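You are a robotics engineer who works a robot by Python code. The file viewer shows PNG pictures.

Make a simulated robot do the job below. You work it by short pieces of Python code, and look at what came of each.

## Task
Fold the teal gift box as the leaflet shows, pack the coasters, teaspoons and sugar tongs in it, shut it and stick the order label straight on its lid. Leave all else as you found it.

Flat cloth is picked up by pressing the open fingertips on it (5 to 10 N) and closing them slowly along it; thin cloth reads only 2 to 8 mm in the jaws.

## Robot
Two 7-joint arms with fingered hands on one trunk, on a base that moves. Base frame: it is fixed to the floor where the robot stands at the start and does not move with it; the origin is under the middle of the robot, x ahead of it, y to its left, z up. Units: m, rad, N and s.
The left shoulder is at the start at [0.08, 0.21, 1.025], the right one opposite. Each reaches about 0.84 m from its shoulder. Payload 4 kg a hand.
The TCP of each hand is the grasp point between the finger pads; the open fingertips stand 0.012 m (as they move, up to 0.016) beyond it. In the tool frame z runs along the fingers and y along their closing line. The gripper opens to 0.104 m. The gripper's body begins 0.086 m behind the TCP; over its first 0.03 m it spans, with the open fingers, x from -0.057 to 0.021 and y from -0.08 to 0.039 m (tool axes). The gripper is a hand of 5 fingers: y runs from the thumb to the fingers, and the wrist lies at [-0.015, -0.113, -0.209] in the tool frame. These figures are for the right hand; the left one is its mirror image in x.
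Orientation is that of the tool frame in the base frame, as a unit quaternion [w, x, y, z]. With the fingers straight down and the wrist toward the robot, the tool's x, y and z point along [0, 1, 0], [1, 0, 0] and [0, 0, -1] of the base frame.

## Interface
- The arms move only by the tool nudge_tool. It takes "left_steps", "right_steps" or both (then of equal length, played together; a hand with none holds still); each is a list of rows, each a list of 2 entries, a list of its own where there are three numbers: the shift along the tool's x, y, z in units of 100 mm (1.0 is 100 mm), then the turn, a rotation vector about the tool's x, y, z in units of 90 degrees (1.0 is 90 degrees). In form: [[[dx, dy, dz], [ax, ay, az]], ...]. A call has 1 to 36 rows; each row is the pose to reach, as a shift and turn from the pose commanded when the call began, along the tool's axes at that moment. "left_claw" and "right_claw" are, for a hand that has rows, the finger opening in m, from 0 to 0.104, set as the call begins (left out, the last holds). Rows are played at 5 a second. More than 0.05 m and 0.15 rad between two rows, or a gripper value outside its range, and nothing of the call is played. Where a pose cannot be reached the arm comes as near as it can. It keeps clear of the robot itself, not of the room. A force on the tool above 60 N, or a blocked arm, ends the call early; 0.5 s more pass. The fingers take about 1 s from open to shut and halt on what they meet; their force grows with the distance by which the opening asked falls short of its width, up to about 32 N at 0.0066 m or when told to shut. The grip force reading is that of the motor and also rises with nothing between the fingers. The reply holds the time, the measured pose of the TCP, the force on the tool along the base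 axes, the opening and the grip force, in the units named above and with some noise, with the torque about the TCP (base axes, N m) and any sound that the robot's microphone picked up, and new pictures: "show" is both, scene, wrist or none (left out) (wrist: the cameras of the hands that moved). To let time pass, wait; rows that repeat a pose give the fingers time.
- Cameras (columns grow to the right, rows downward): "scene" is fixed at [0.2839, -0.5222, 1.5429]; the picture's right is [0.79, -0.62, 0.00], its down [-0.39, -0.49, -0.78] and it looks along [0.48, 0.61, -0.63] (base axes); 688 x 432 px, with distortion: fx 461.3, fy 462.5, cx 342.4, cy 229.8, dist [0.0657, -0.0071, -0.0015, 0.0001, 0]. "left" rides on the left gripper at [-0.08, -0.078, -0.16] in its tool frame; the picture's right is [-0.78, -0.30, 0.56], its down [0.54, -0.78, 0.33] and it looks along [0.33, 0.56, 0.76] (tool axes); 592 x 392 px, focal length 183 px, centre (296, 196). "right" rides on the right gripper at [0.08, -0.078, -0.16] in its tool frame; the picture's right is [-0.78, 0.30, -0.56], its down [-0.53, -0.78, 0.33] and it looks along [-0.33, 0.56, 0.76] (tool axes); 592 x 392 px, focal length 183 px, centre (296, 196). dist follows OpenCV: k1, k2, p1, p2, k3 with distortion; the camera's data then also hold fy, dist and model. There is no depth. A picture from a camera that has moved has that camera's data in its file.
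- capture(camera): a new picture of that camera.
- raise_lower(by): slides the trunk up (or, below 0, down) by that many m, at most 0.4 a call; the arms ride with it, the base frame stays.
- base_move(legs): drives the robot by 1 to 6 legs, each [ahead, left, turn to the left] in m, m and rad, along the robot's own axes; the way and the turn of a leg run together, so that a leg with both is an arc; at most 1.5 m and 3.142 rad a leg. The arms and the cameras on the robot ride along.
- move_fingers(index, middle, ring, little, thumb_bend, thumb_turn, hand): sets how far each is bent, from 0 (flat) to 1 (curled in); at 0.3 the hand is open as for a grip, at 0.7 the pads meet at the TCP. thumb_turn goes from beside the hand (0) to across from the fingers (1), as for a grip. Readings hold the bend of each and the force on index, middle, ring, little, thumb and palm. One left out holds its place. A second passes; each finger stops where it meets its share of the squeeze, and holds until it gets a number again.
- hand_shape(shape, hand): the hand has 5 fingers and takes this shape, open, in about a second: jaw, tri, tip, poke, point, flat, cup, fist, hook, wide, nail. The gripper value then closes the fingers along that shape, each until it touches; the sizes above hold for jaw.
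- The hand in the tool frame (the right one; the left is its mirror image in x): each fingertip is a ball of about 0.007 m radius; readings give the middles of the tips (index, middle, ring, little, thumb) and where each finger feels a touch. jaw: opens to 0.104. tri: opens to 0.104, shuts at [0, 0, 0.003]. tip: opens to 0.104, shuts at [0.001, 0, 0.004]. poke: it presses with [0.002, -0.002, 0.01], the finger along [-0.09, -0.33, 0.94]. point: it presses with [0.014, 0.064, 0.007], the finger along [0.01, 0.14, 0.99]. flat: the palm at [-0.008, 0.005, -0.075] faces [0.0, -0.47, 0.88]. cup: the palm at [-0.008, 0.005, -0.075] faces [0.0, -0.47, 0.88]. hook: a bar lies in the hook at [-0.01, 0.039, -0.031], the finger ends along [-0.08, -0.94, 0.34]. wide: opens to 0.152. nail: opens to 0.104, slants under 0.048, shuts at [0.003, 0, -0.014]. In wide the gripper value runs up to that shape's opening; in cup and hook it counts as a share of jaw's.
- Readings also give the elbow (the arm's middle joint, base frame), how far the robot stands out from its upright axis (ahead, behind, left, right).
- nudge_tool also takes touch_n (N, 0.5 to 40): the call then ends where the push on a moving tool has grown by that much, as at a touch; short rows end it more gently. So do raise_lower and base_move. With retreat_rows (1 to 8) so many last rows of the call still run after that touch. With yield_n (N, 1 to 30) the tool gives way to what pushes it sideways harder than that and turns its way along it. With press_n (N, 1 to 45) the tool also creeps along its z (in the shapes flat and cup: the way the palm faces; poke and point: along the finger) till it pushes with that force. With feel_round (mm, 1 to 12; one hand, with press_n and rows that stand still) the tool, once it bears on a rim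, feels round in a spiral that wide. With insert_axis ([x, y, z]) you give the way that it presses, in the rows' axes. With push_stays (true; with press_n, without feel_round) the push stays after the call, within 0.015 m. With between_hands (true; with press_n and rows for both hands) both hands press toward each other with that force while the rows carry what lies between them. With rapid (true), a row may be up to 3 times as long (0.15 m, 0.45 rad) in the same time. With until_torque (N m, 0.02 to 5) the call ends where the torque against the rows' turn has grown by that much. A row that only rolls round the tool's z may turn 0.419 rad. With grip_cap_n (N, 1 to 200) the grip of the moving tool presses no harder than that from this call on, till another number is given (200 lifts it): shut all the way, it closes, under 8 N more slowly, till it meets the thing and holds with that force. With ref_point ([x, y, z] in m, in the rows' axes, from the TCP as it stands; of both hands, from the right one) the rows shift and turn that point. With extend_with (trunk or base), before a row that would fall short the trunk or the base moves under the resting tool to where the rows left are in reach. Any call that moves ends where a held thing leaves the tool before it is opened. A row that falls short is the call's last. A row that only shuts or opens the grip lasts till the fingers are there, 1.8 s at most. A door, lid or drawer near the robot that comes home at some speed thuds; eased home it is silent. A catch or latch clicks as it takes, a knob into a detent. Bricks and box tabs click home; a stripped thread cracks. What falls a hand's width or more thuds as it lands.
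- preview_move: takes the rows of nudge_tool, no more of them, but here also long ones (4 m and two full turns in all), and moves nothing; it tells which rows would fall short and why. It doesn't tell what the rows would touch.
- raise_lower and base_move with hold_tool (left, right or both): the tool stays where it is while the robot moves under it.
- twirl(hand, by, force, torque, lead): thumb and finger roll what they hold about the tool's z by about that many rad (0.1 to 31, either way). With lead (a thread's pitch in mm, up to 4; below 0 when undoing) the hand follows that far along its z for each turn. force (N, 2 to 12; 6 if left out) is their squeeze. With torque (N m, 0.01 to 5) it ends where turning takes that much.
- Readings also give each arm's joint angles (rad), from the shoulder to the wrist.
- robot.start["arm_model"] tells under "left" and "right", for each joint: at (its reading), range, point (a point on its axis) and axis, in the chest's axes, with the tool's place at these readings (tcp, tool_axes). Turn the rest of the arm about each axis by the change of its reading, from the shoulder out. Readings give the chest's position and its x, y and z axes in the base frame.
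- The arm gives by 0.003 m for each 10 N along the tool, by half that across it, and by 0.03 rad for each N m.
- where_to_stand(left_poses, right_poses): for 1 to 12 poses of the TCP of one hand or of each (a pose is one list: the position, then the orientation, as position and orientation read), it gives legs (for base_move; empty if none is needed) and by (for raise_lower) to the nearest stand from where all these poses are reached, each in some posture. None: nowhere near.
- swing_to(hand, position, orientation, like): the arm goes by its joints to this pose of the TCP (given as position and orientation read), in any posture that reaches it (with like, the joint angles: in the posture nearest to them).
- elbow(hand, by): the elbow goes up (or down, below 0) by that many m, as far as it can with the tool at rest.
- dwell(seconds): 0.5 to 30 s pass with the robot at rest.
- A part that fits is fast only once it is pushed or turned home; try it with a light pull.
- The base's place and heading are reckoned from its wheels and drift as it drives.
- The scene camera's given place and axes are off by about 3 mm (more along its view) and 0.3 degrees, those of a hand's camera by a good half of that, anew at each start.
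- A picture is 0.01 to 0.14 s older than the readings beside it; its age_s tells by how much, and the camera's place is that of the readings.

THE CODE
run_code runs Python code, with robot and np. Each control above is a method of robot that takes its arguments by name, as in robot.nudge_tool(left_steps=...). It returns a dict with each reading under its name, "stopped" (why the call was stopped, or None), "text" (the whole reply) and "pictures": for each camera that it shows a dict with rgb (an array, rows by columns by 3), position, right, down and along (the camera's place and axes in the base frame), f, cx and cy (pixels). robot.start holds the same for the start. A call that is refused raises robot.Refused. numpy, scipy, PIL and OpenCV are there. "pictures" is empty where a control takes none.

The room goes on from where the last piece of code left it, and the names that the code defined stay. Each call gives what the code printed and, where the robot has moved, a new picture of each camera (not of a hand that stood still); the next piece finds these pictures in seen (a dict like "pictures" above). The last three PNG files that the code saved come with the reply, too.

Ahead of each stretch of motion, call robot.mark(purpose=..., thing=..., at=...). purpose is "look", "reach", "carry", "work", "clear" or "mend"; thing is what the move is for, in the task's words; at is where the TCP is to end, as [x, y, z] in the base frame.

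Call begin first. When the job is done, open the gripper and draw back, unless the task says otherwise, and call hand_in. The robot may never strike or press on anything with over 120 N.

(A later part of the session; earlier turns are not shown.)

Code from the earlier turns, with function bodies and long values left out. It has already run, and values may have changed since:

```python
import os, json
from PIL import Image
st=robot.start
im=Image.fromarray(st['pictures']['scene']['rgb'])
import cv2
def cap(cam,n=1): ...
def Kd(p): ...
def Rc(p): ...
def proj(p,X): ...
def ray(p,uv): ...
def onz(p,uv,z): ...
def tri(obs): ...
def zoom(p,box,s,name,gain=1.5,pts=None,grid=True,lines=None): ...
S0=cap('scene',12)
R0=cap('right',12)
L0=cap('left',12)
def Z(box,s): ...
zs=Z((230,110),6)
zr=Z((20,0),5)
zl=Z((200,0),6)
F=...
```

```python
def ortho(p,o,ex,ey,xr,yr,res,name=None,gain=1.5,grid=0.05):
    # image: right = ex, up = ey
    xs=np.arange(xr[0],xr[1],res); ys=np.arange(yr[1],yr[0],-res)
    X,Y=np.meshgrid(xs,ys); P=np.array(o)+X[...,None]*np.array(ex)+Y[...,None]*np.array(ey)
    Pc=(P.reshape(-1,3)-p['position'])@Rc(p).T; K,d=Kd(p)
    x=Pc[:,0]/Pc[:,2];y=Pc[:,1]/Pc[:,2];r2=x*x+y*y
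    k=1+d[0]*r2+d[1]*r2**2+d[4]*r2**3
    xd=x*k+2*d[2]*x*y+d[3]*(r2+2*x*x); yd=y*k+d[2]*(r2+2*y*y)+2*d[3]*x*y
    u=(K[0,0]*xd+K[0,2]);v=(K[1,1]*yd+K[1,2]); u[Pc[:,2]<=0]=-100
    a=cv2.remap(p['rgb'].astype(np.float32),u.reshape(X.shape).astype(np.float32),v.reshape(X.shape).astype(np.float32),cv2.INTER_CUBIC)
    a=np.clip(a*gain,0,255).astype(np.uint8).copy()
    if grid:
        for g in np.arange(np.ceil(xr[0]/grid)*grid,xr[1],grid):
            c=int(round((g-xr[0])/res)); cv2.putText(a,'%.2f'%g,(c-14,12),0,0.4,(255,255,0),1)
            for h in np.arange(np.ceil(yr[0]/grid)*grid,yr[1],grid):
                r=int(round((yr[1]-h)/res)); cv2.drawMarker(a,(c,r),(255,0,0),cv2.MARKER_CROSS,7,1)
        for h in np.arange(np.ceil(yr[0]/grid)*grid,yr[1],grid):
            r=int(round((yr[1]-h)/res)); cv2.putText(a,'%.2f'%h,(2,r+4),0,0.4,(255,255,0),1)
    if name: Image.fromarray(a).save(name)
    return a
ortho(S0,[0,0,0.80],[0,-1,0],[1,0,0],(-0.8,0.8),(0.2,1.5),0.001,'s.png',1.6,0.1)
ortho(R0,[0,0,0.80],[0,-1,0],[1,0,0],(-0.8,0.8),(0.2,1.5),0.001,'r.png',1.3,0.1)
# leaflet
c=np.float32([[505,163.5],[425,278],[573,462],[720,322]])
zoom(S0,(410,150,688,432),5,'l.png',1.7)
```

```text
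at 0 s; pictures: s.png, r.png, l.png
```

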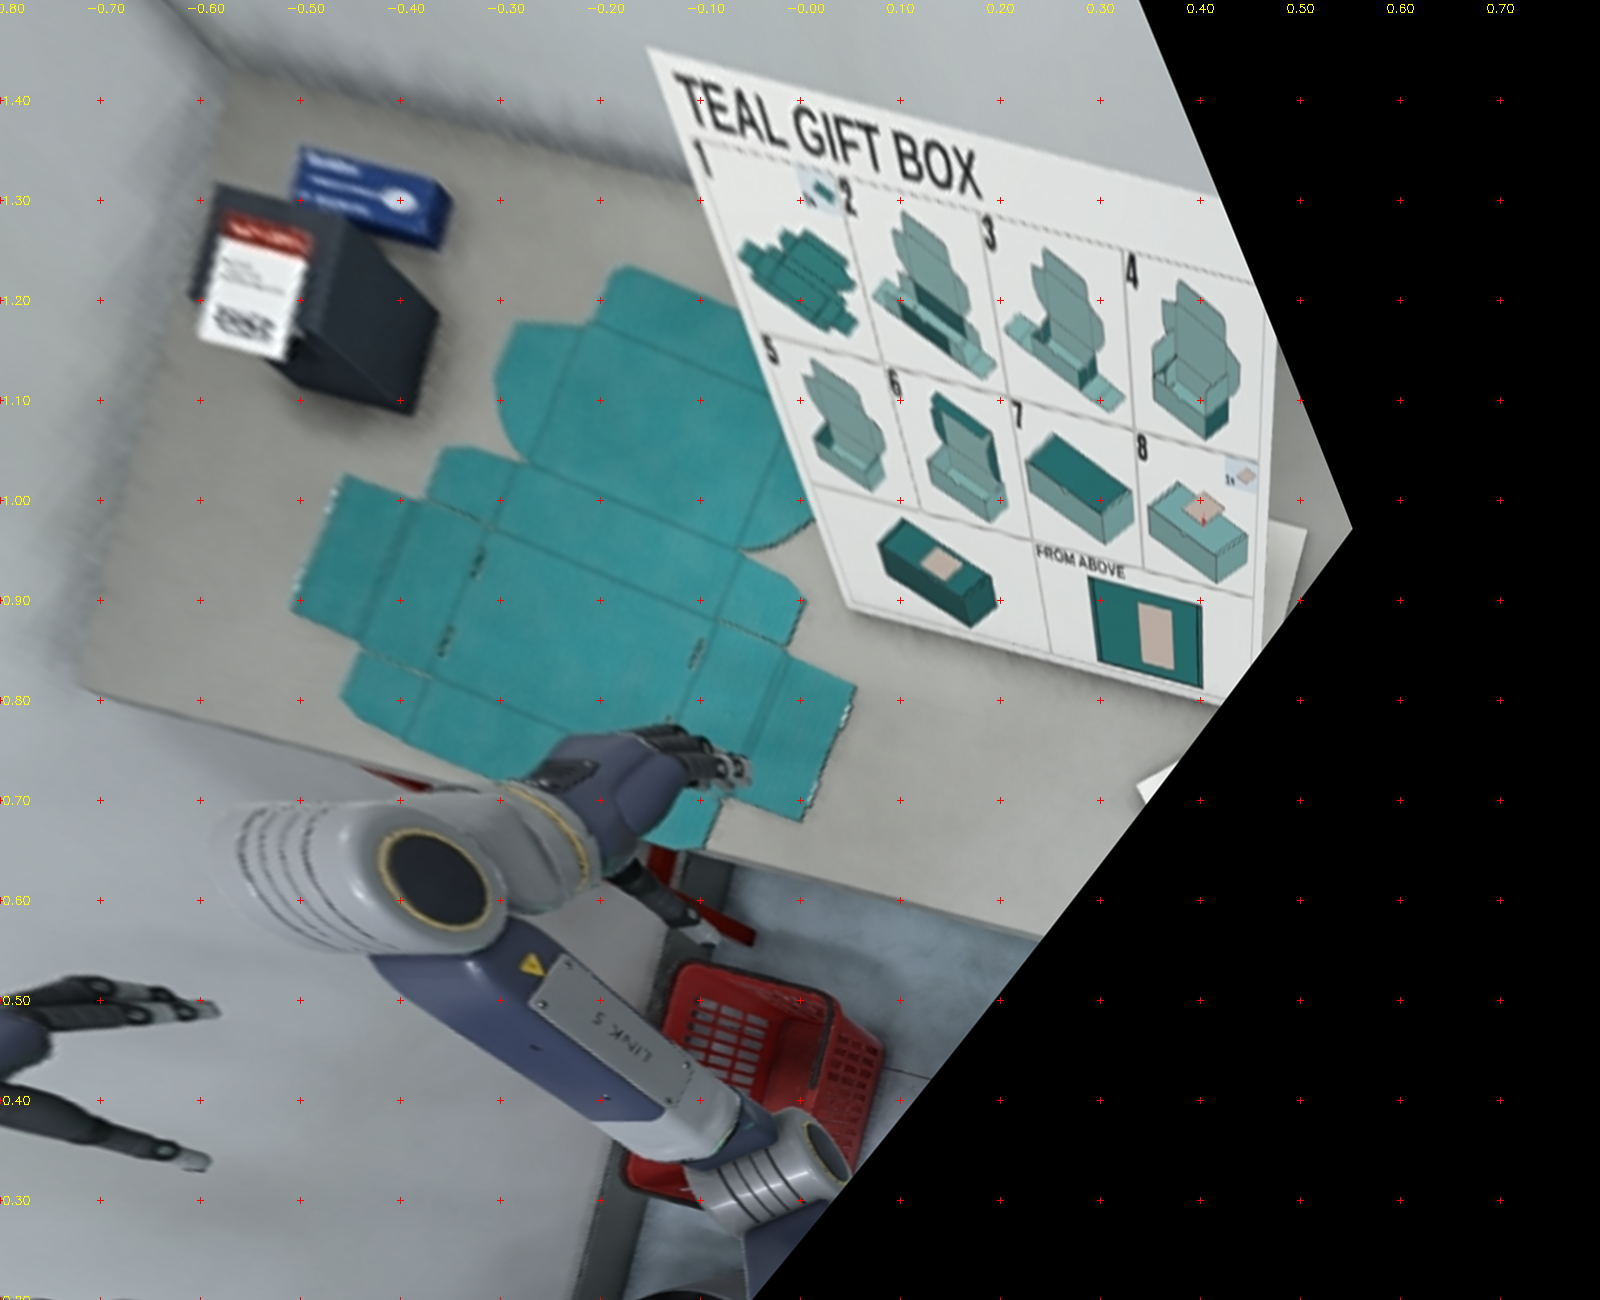

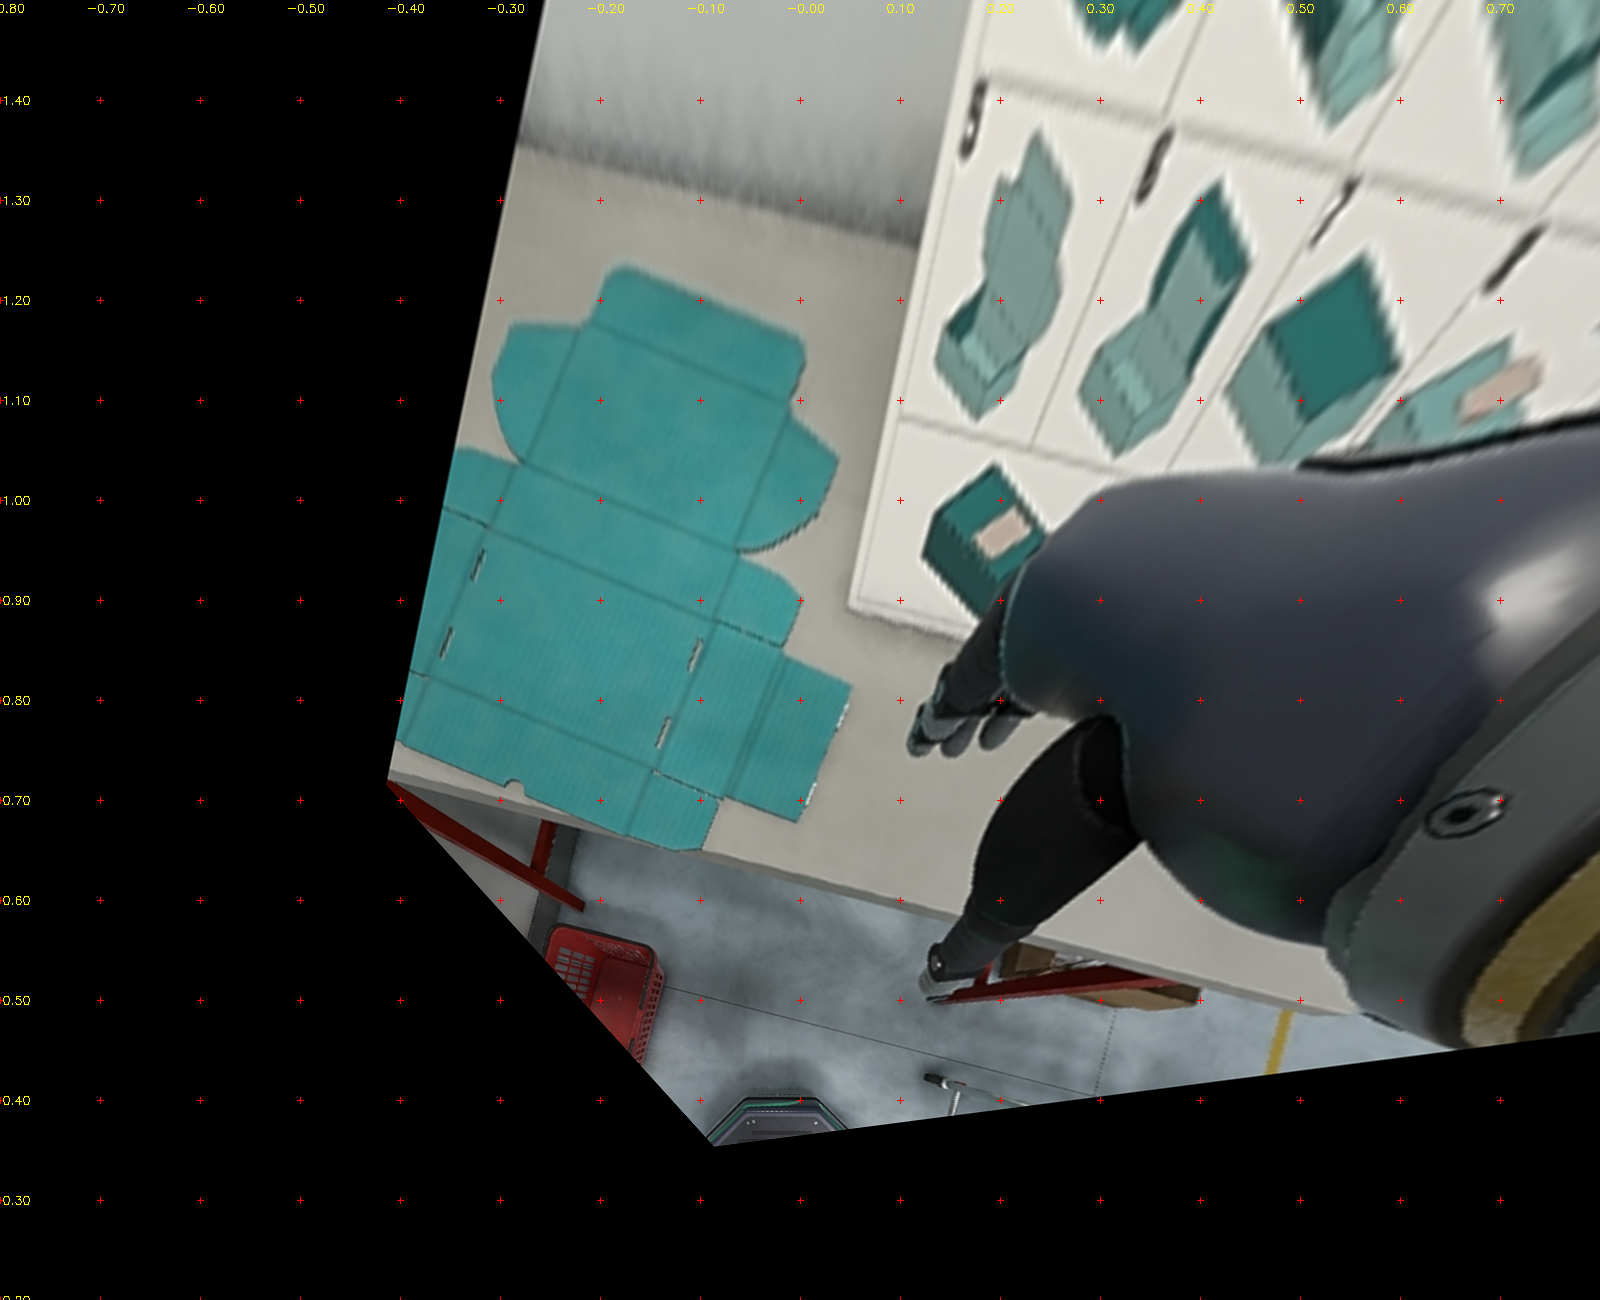

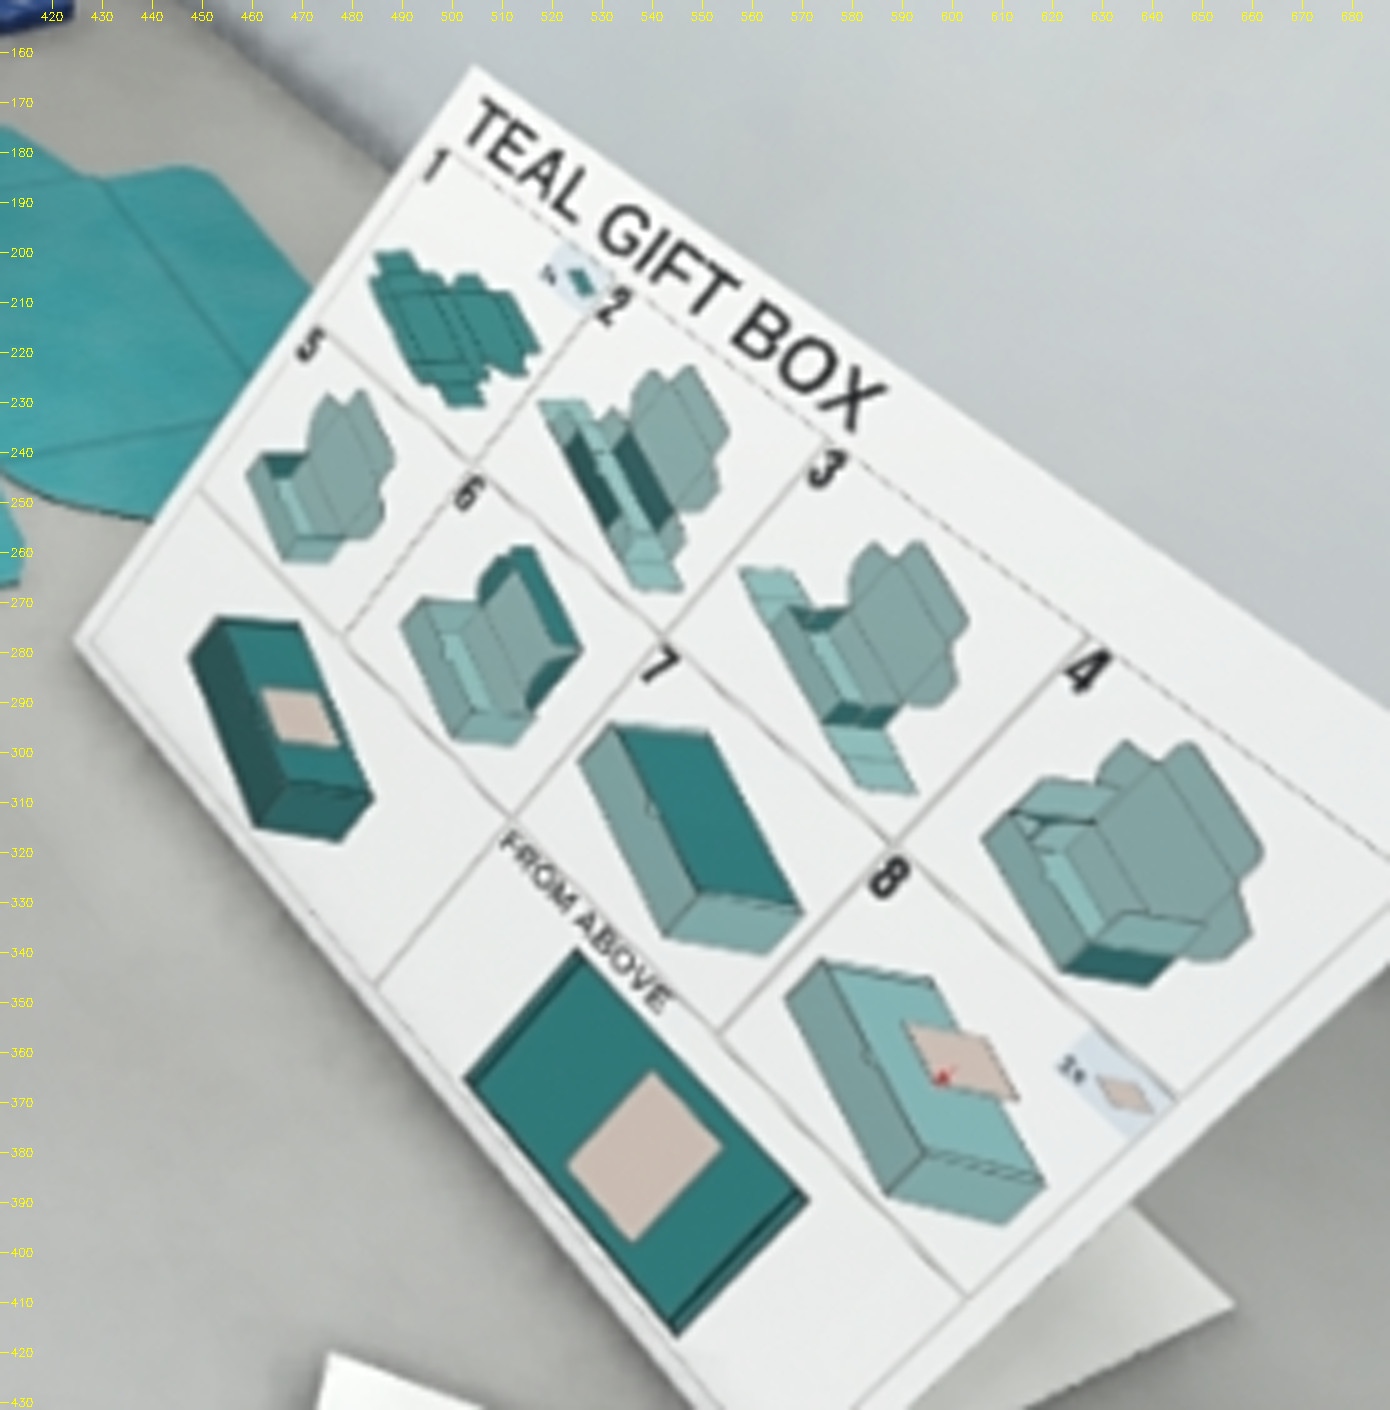

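```python
zoom(R0,(270,20,592,392),4,'r.png',1.3)
zoom(L0,(0,0,592,392),3,'l.png',1.6)
z5=Z((410,150),5)
TL,e=tri([(S0,z5(473,63)),(R0,np.array([391.5,39.5]))]);print(TL,e)
BL,e=tri([(S0,z5(72,638)),(R0,zr(1367,680))]);print(BL,e)
pb=onz(S0,[z5(690,1405)],BL[2])[0];print(pb)
ex=(pb-BL)/np.linalg.norm(pb-BL); ey=(TL-BL); print(np.linalg.norm(ey),ex@ey); ey-=ex*(ex@ey); ey/=np.linalg.norm(ey);print(ex,ey)
a=ortho(S0,BL,ex,ey,(-0.01,0.44),(-0.01,0.36),0.0003,'s.png',1.6,0)
```

```text
[ 1.0375 -0.0864  1.0635] [array([0. , 0.4]), array([ 0.2, -0.5])]
[ 0.8929 -0.0469  0.8008] [array([-0. ,  0.1]), array([ 0. , -0.1])]
[ 0.7938 -0.4186  0.8008]
0.3024771471934188 0.0009251511909827217
[-0.2575 -0.9663  0.    ] [ 0.4789 -0.1276  0.8686]
at 0 s; pictures: r.png, l.png, s.png
```

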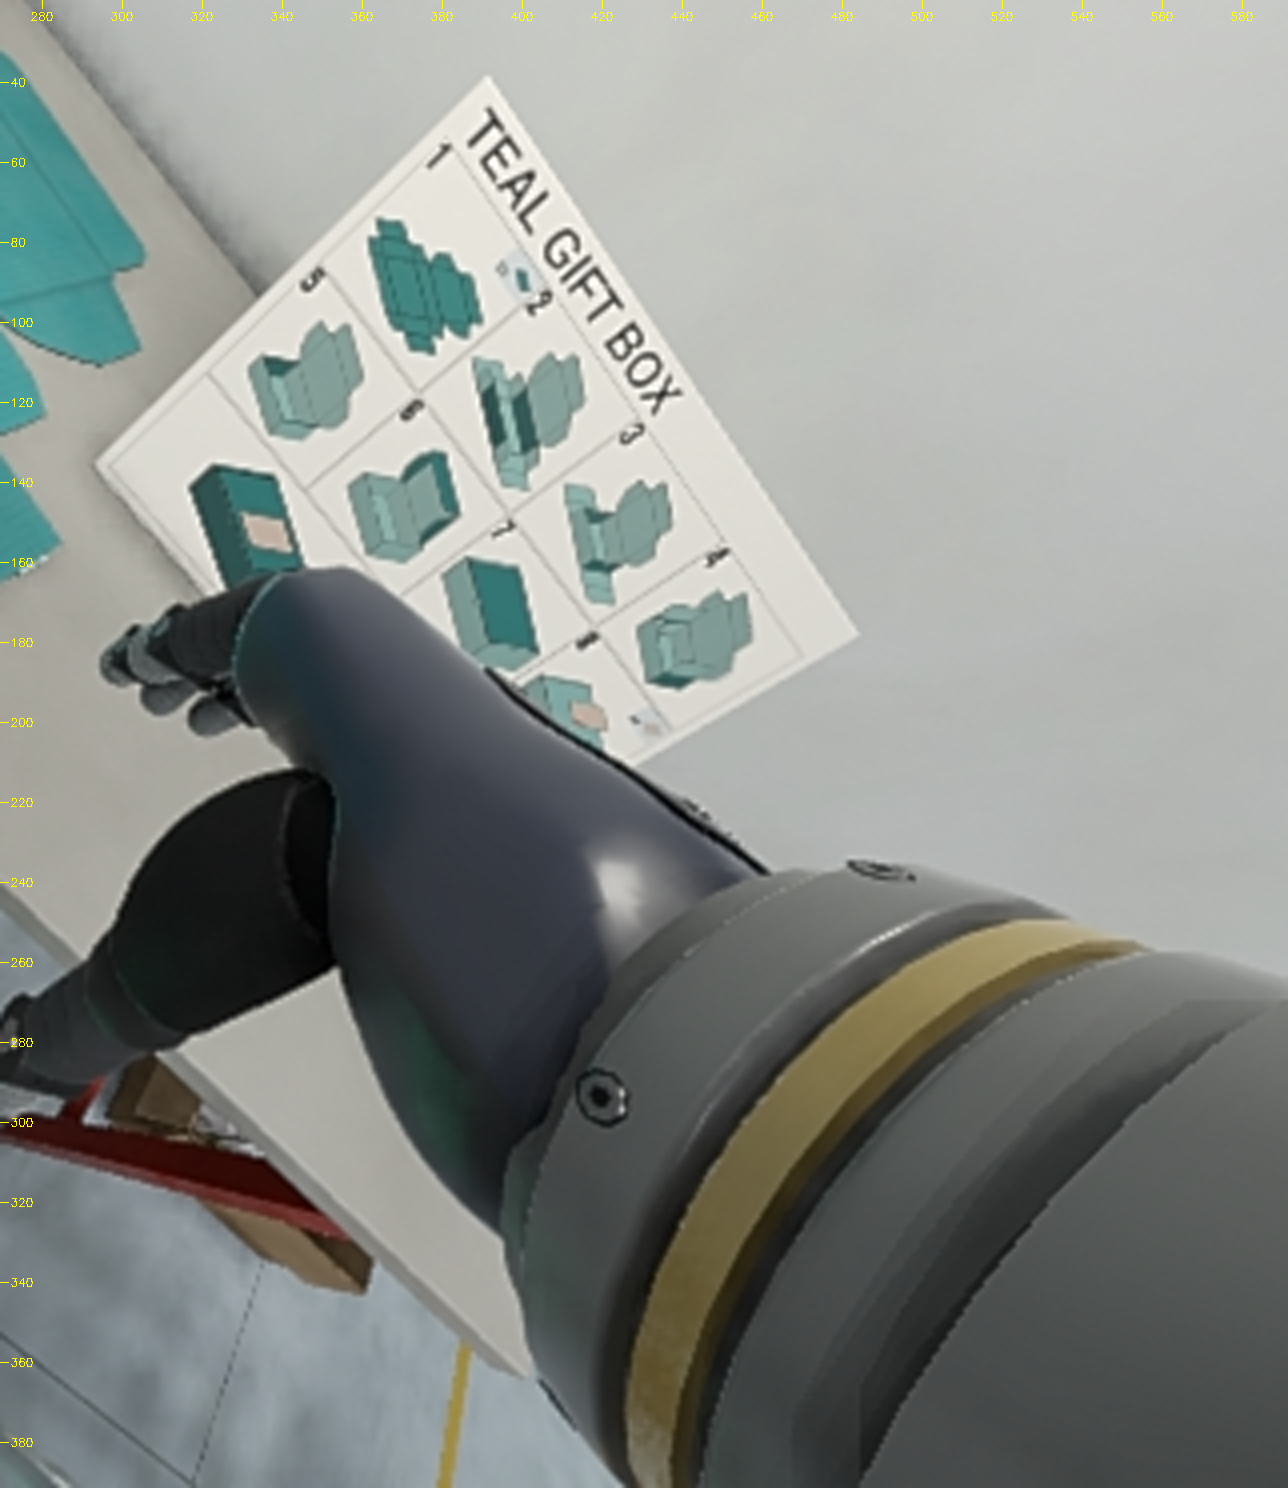

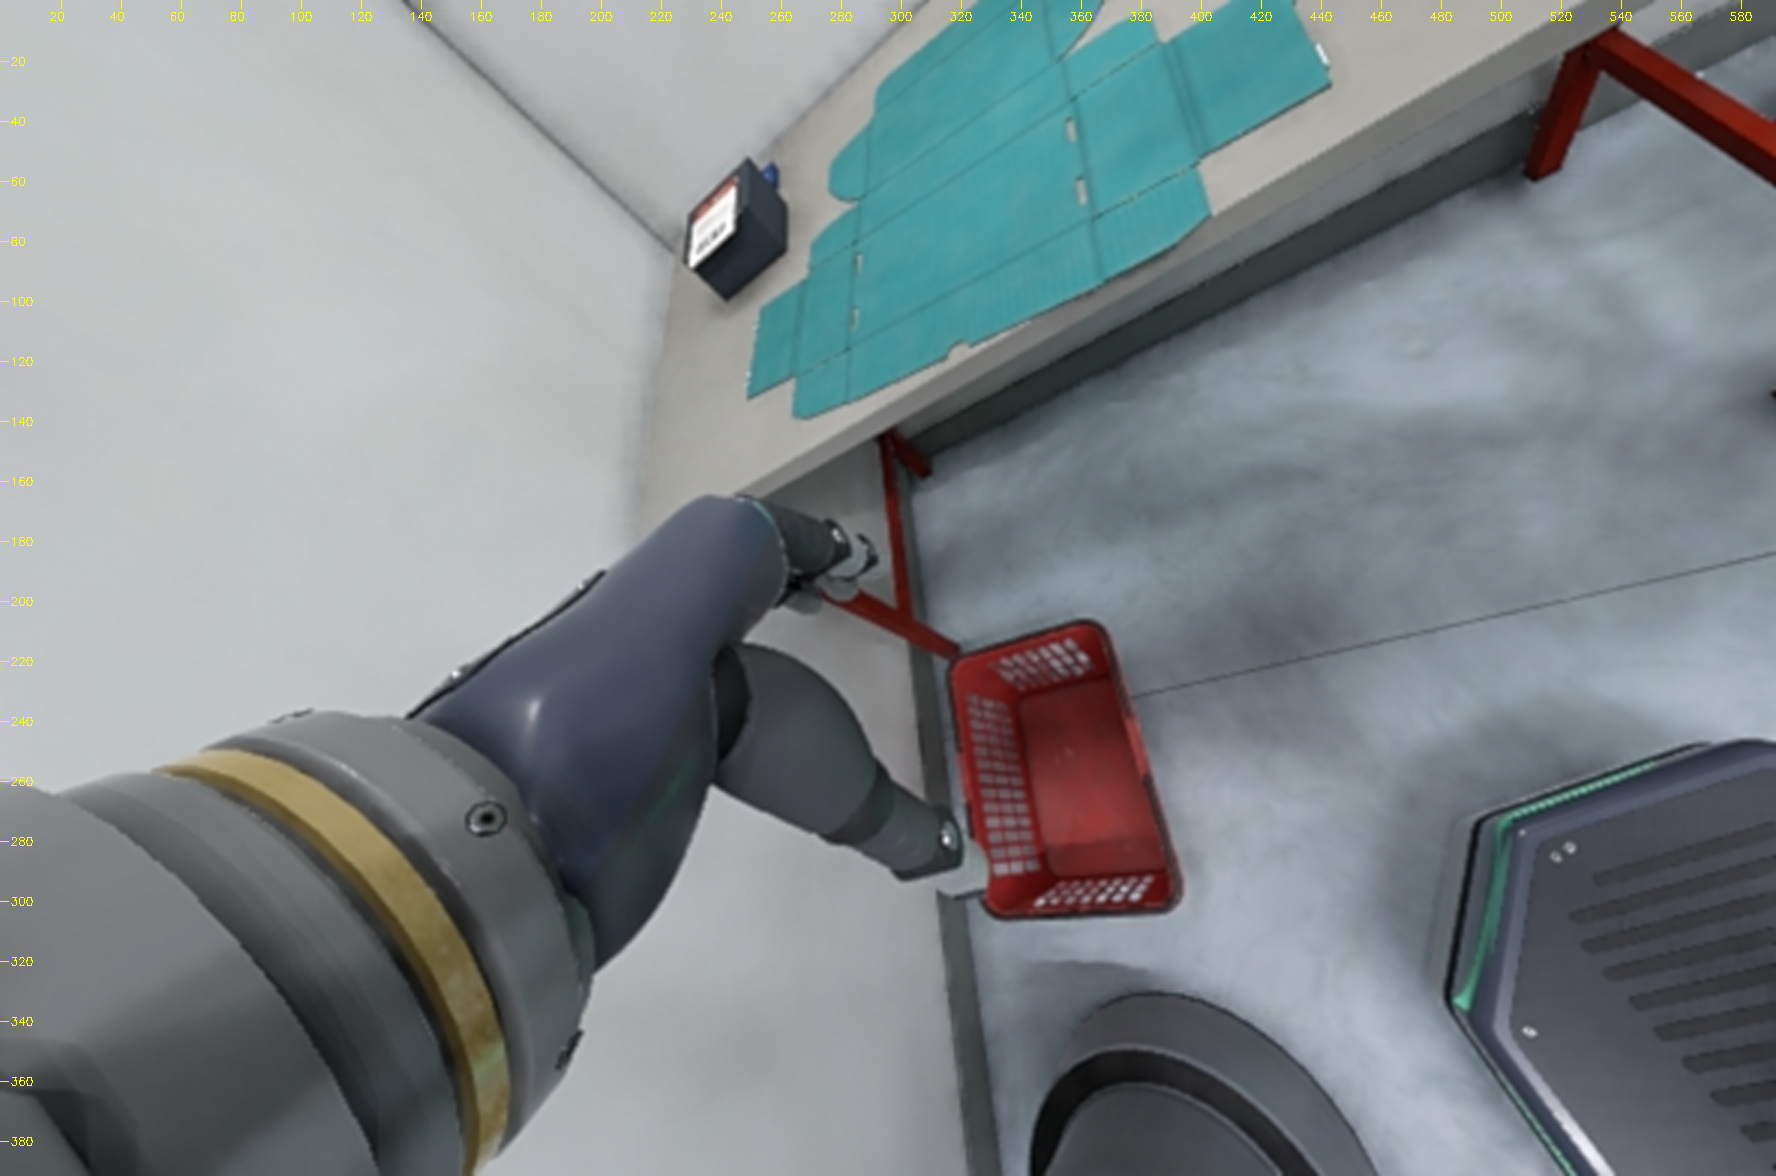

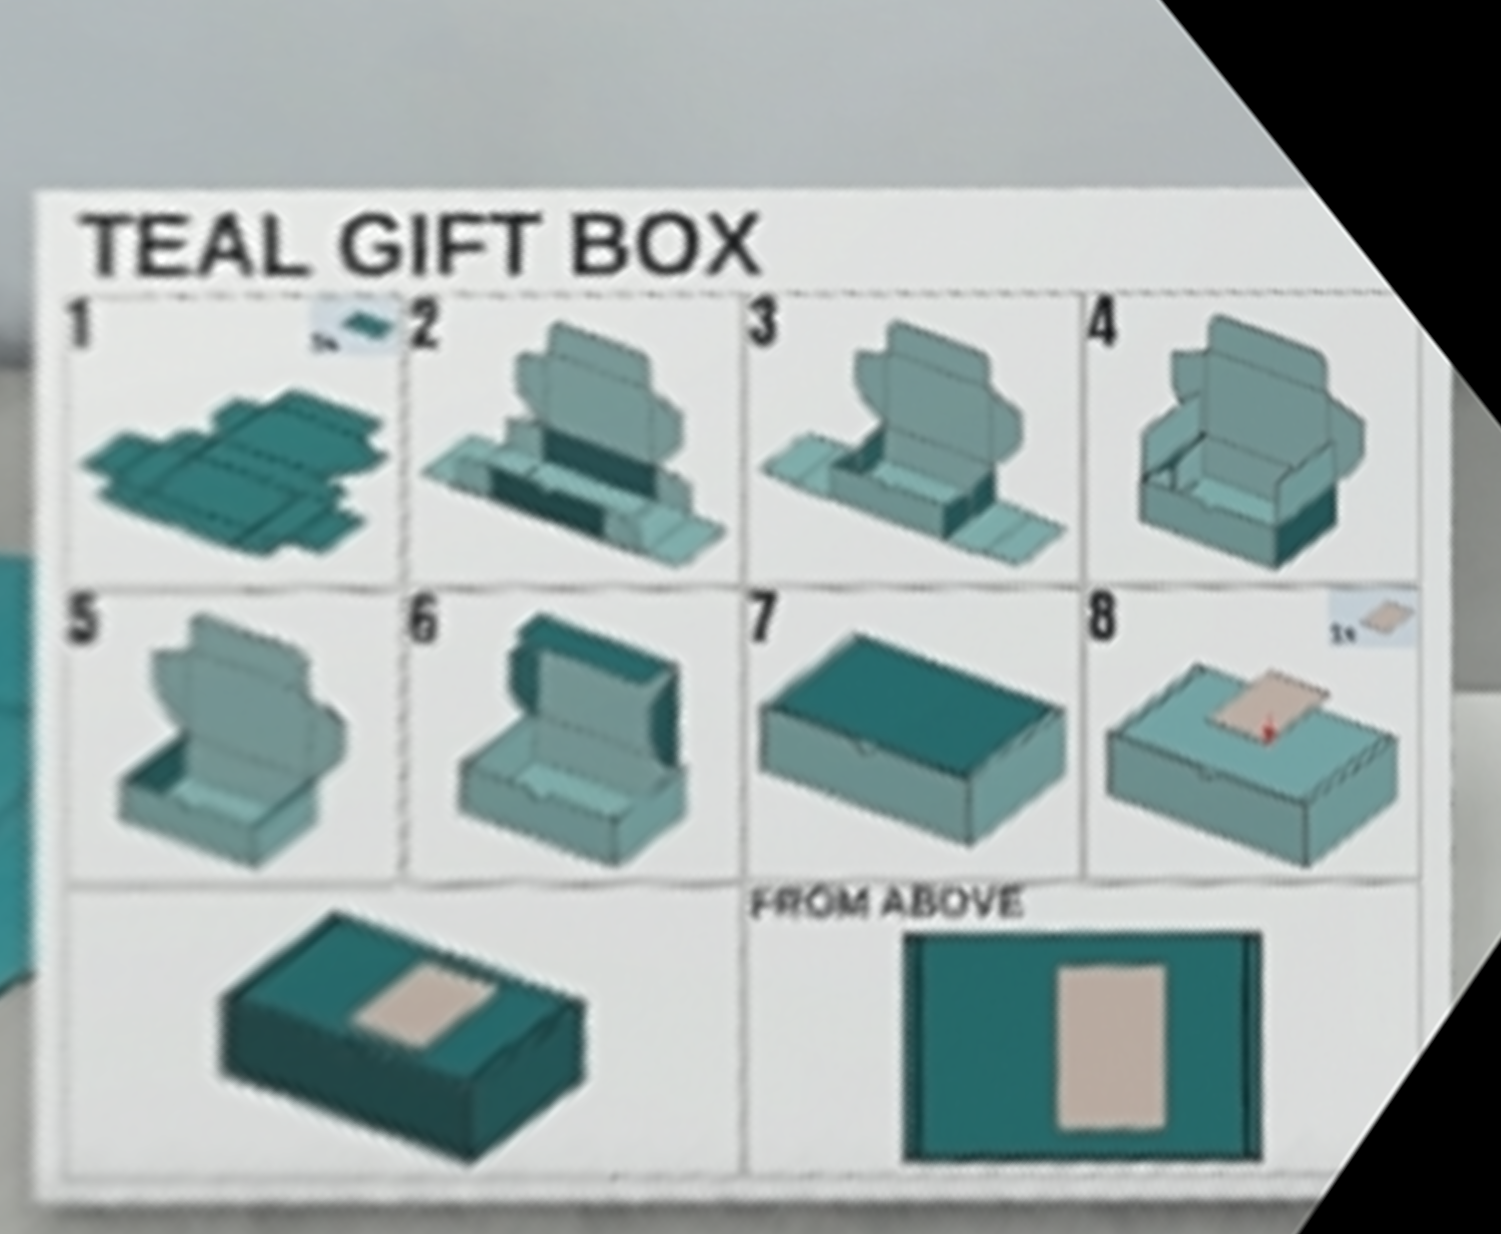

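```python
th=np.radians(-22.5)
Bo=np.array([0.8492,0.2273,0.801]); Bv=np.array([np.cos(th),np.sin(th),0]); Bu=np.array([np.sin(th),-np.cos(th),0])
ortho(S0,Bo,Bu,Bv,(-0.36,0.36),(-0.2,0.42),0.0005,'s.png',1.9,0.05)
ortho(R0,Bo,Bu,Bv,(-0.36,0.36),(-0.2,0.42),0.0005,'r.png',1.5,0.05)
ortho(L0,Bo,Bu,Bv,(-0.36,0.36),(-0.2,0.42),0.0005,'l.png',1.7,0.05)
```

```text
at 0 s; pictures: s.png, r.png, l.png
```

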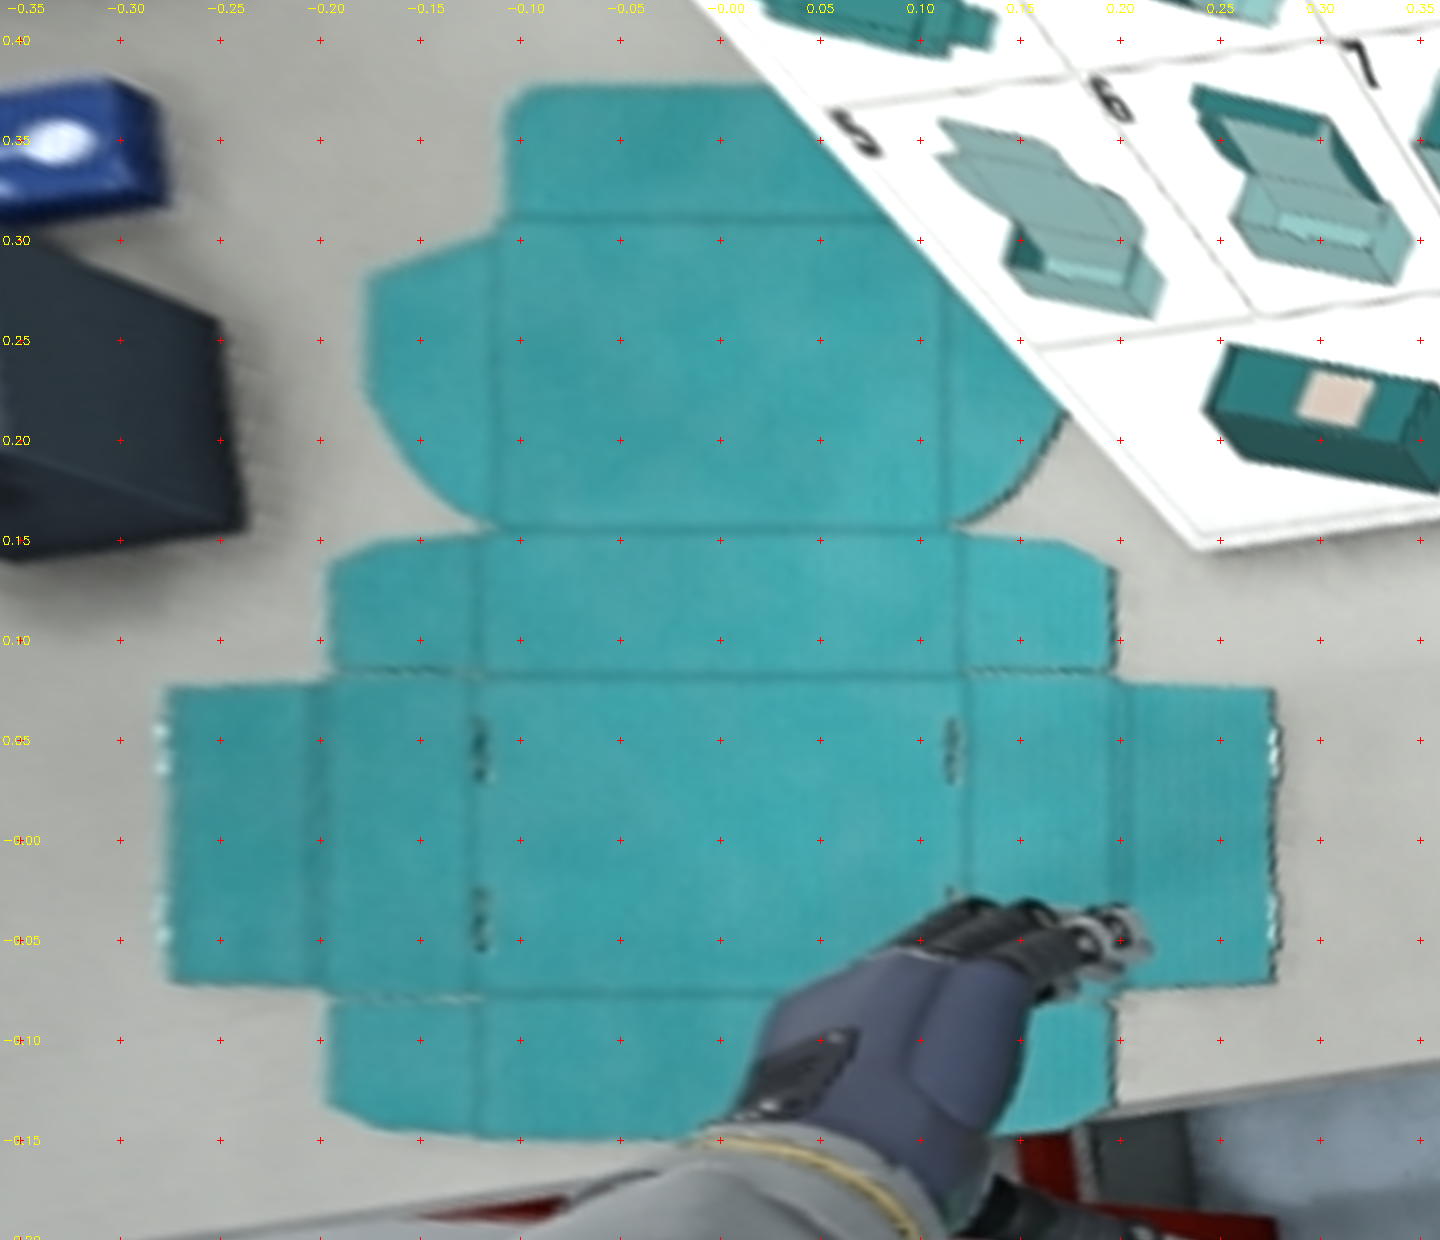

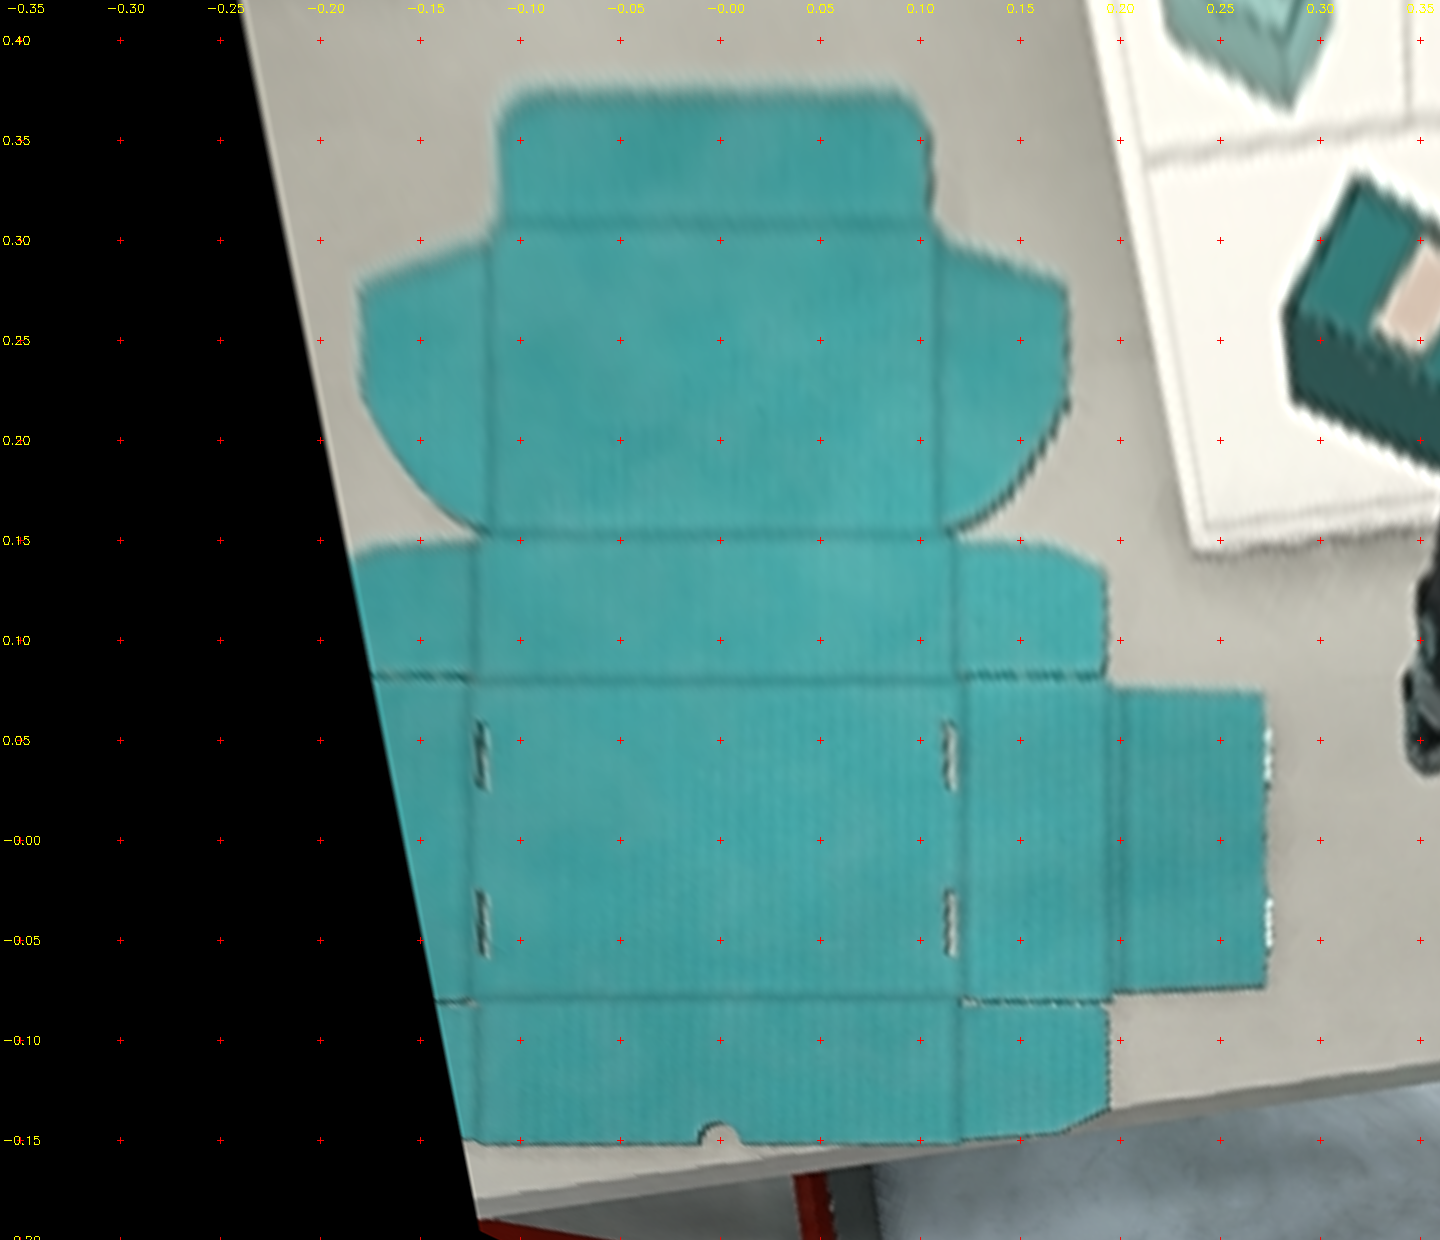

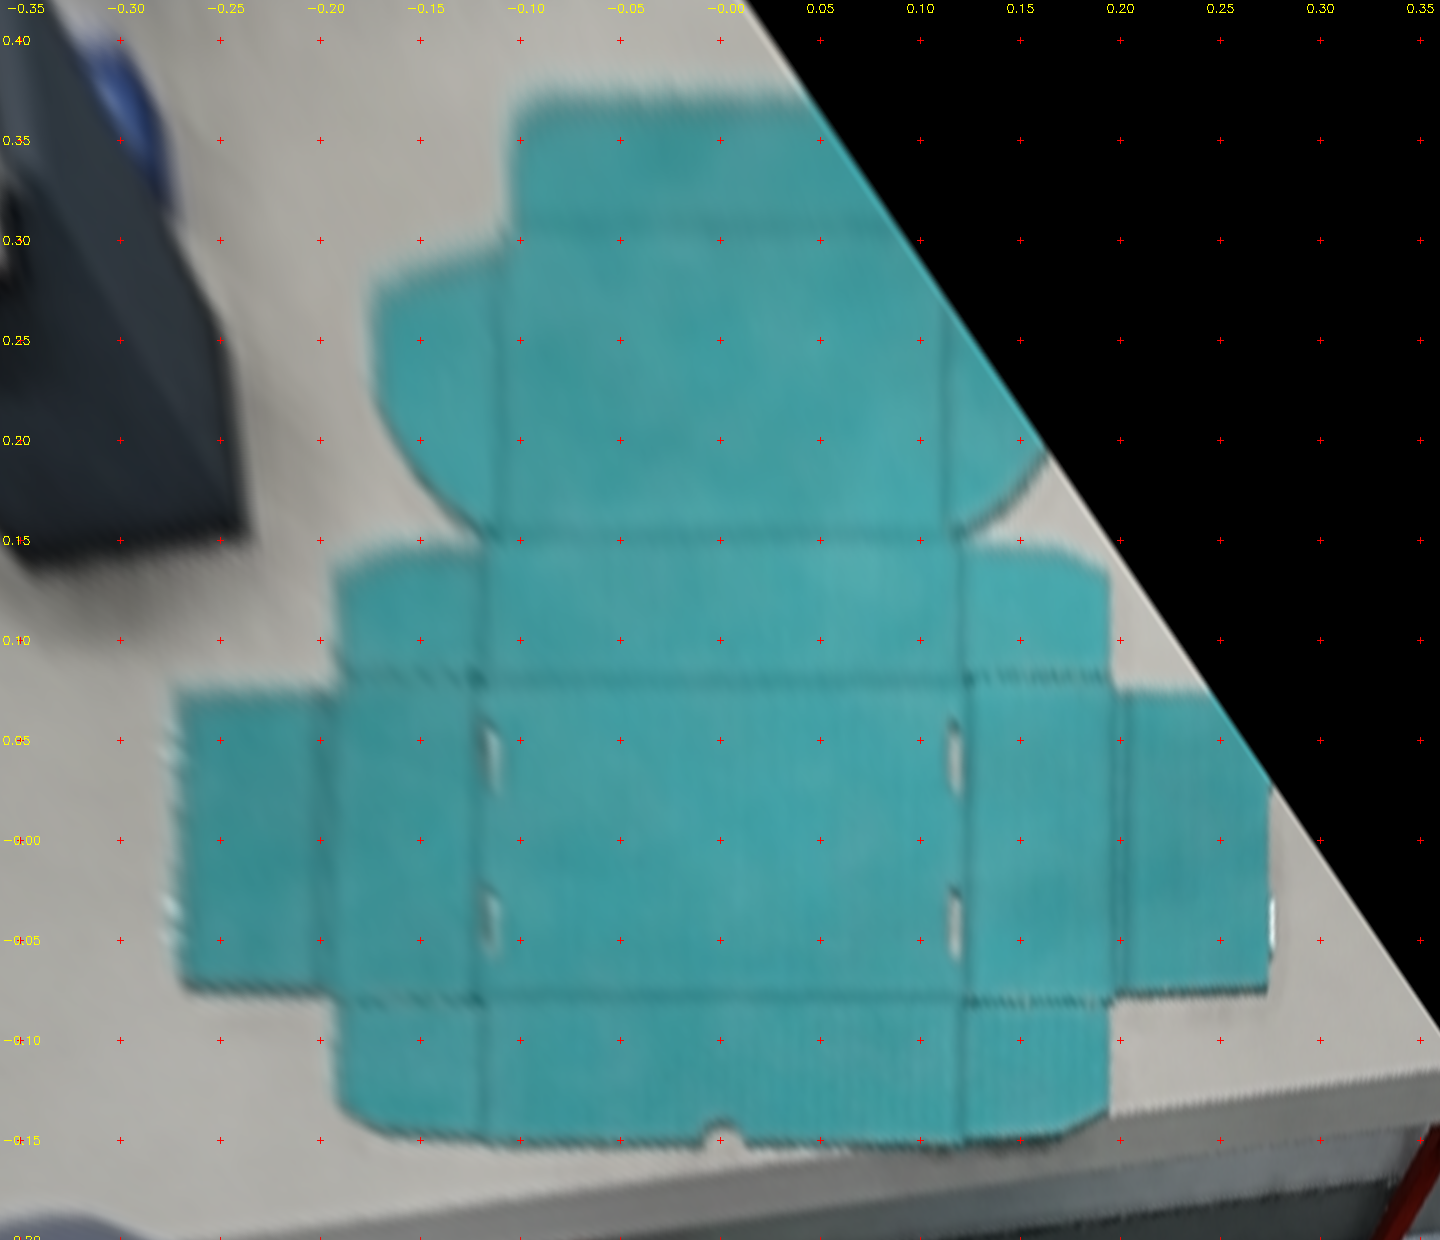

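```python
zoom(S0,(0,90,320,432),4,'s.png',1.8)
zoom(R0,(0,100,400,392),4,'r.png',1.4)
a=ortho(L0,[0,0,0.0],[0,-1,0],[1,0,0],(-1.1,0.8),(-0.5,1.6),0.002,None,1.5,0.1)
b=ortho(R0,[0,0,0.0],[0,-1,0],[1,0,0],(-1.1,0.8),(-0.5,1.6),0.002,None,1.3,0.1)
Image.fromarray(np.hstack([a,b])).save('l.png')
```

```text
at 0 s; pictures: s.png, r.png, l.png
```

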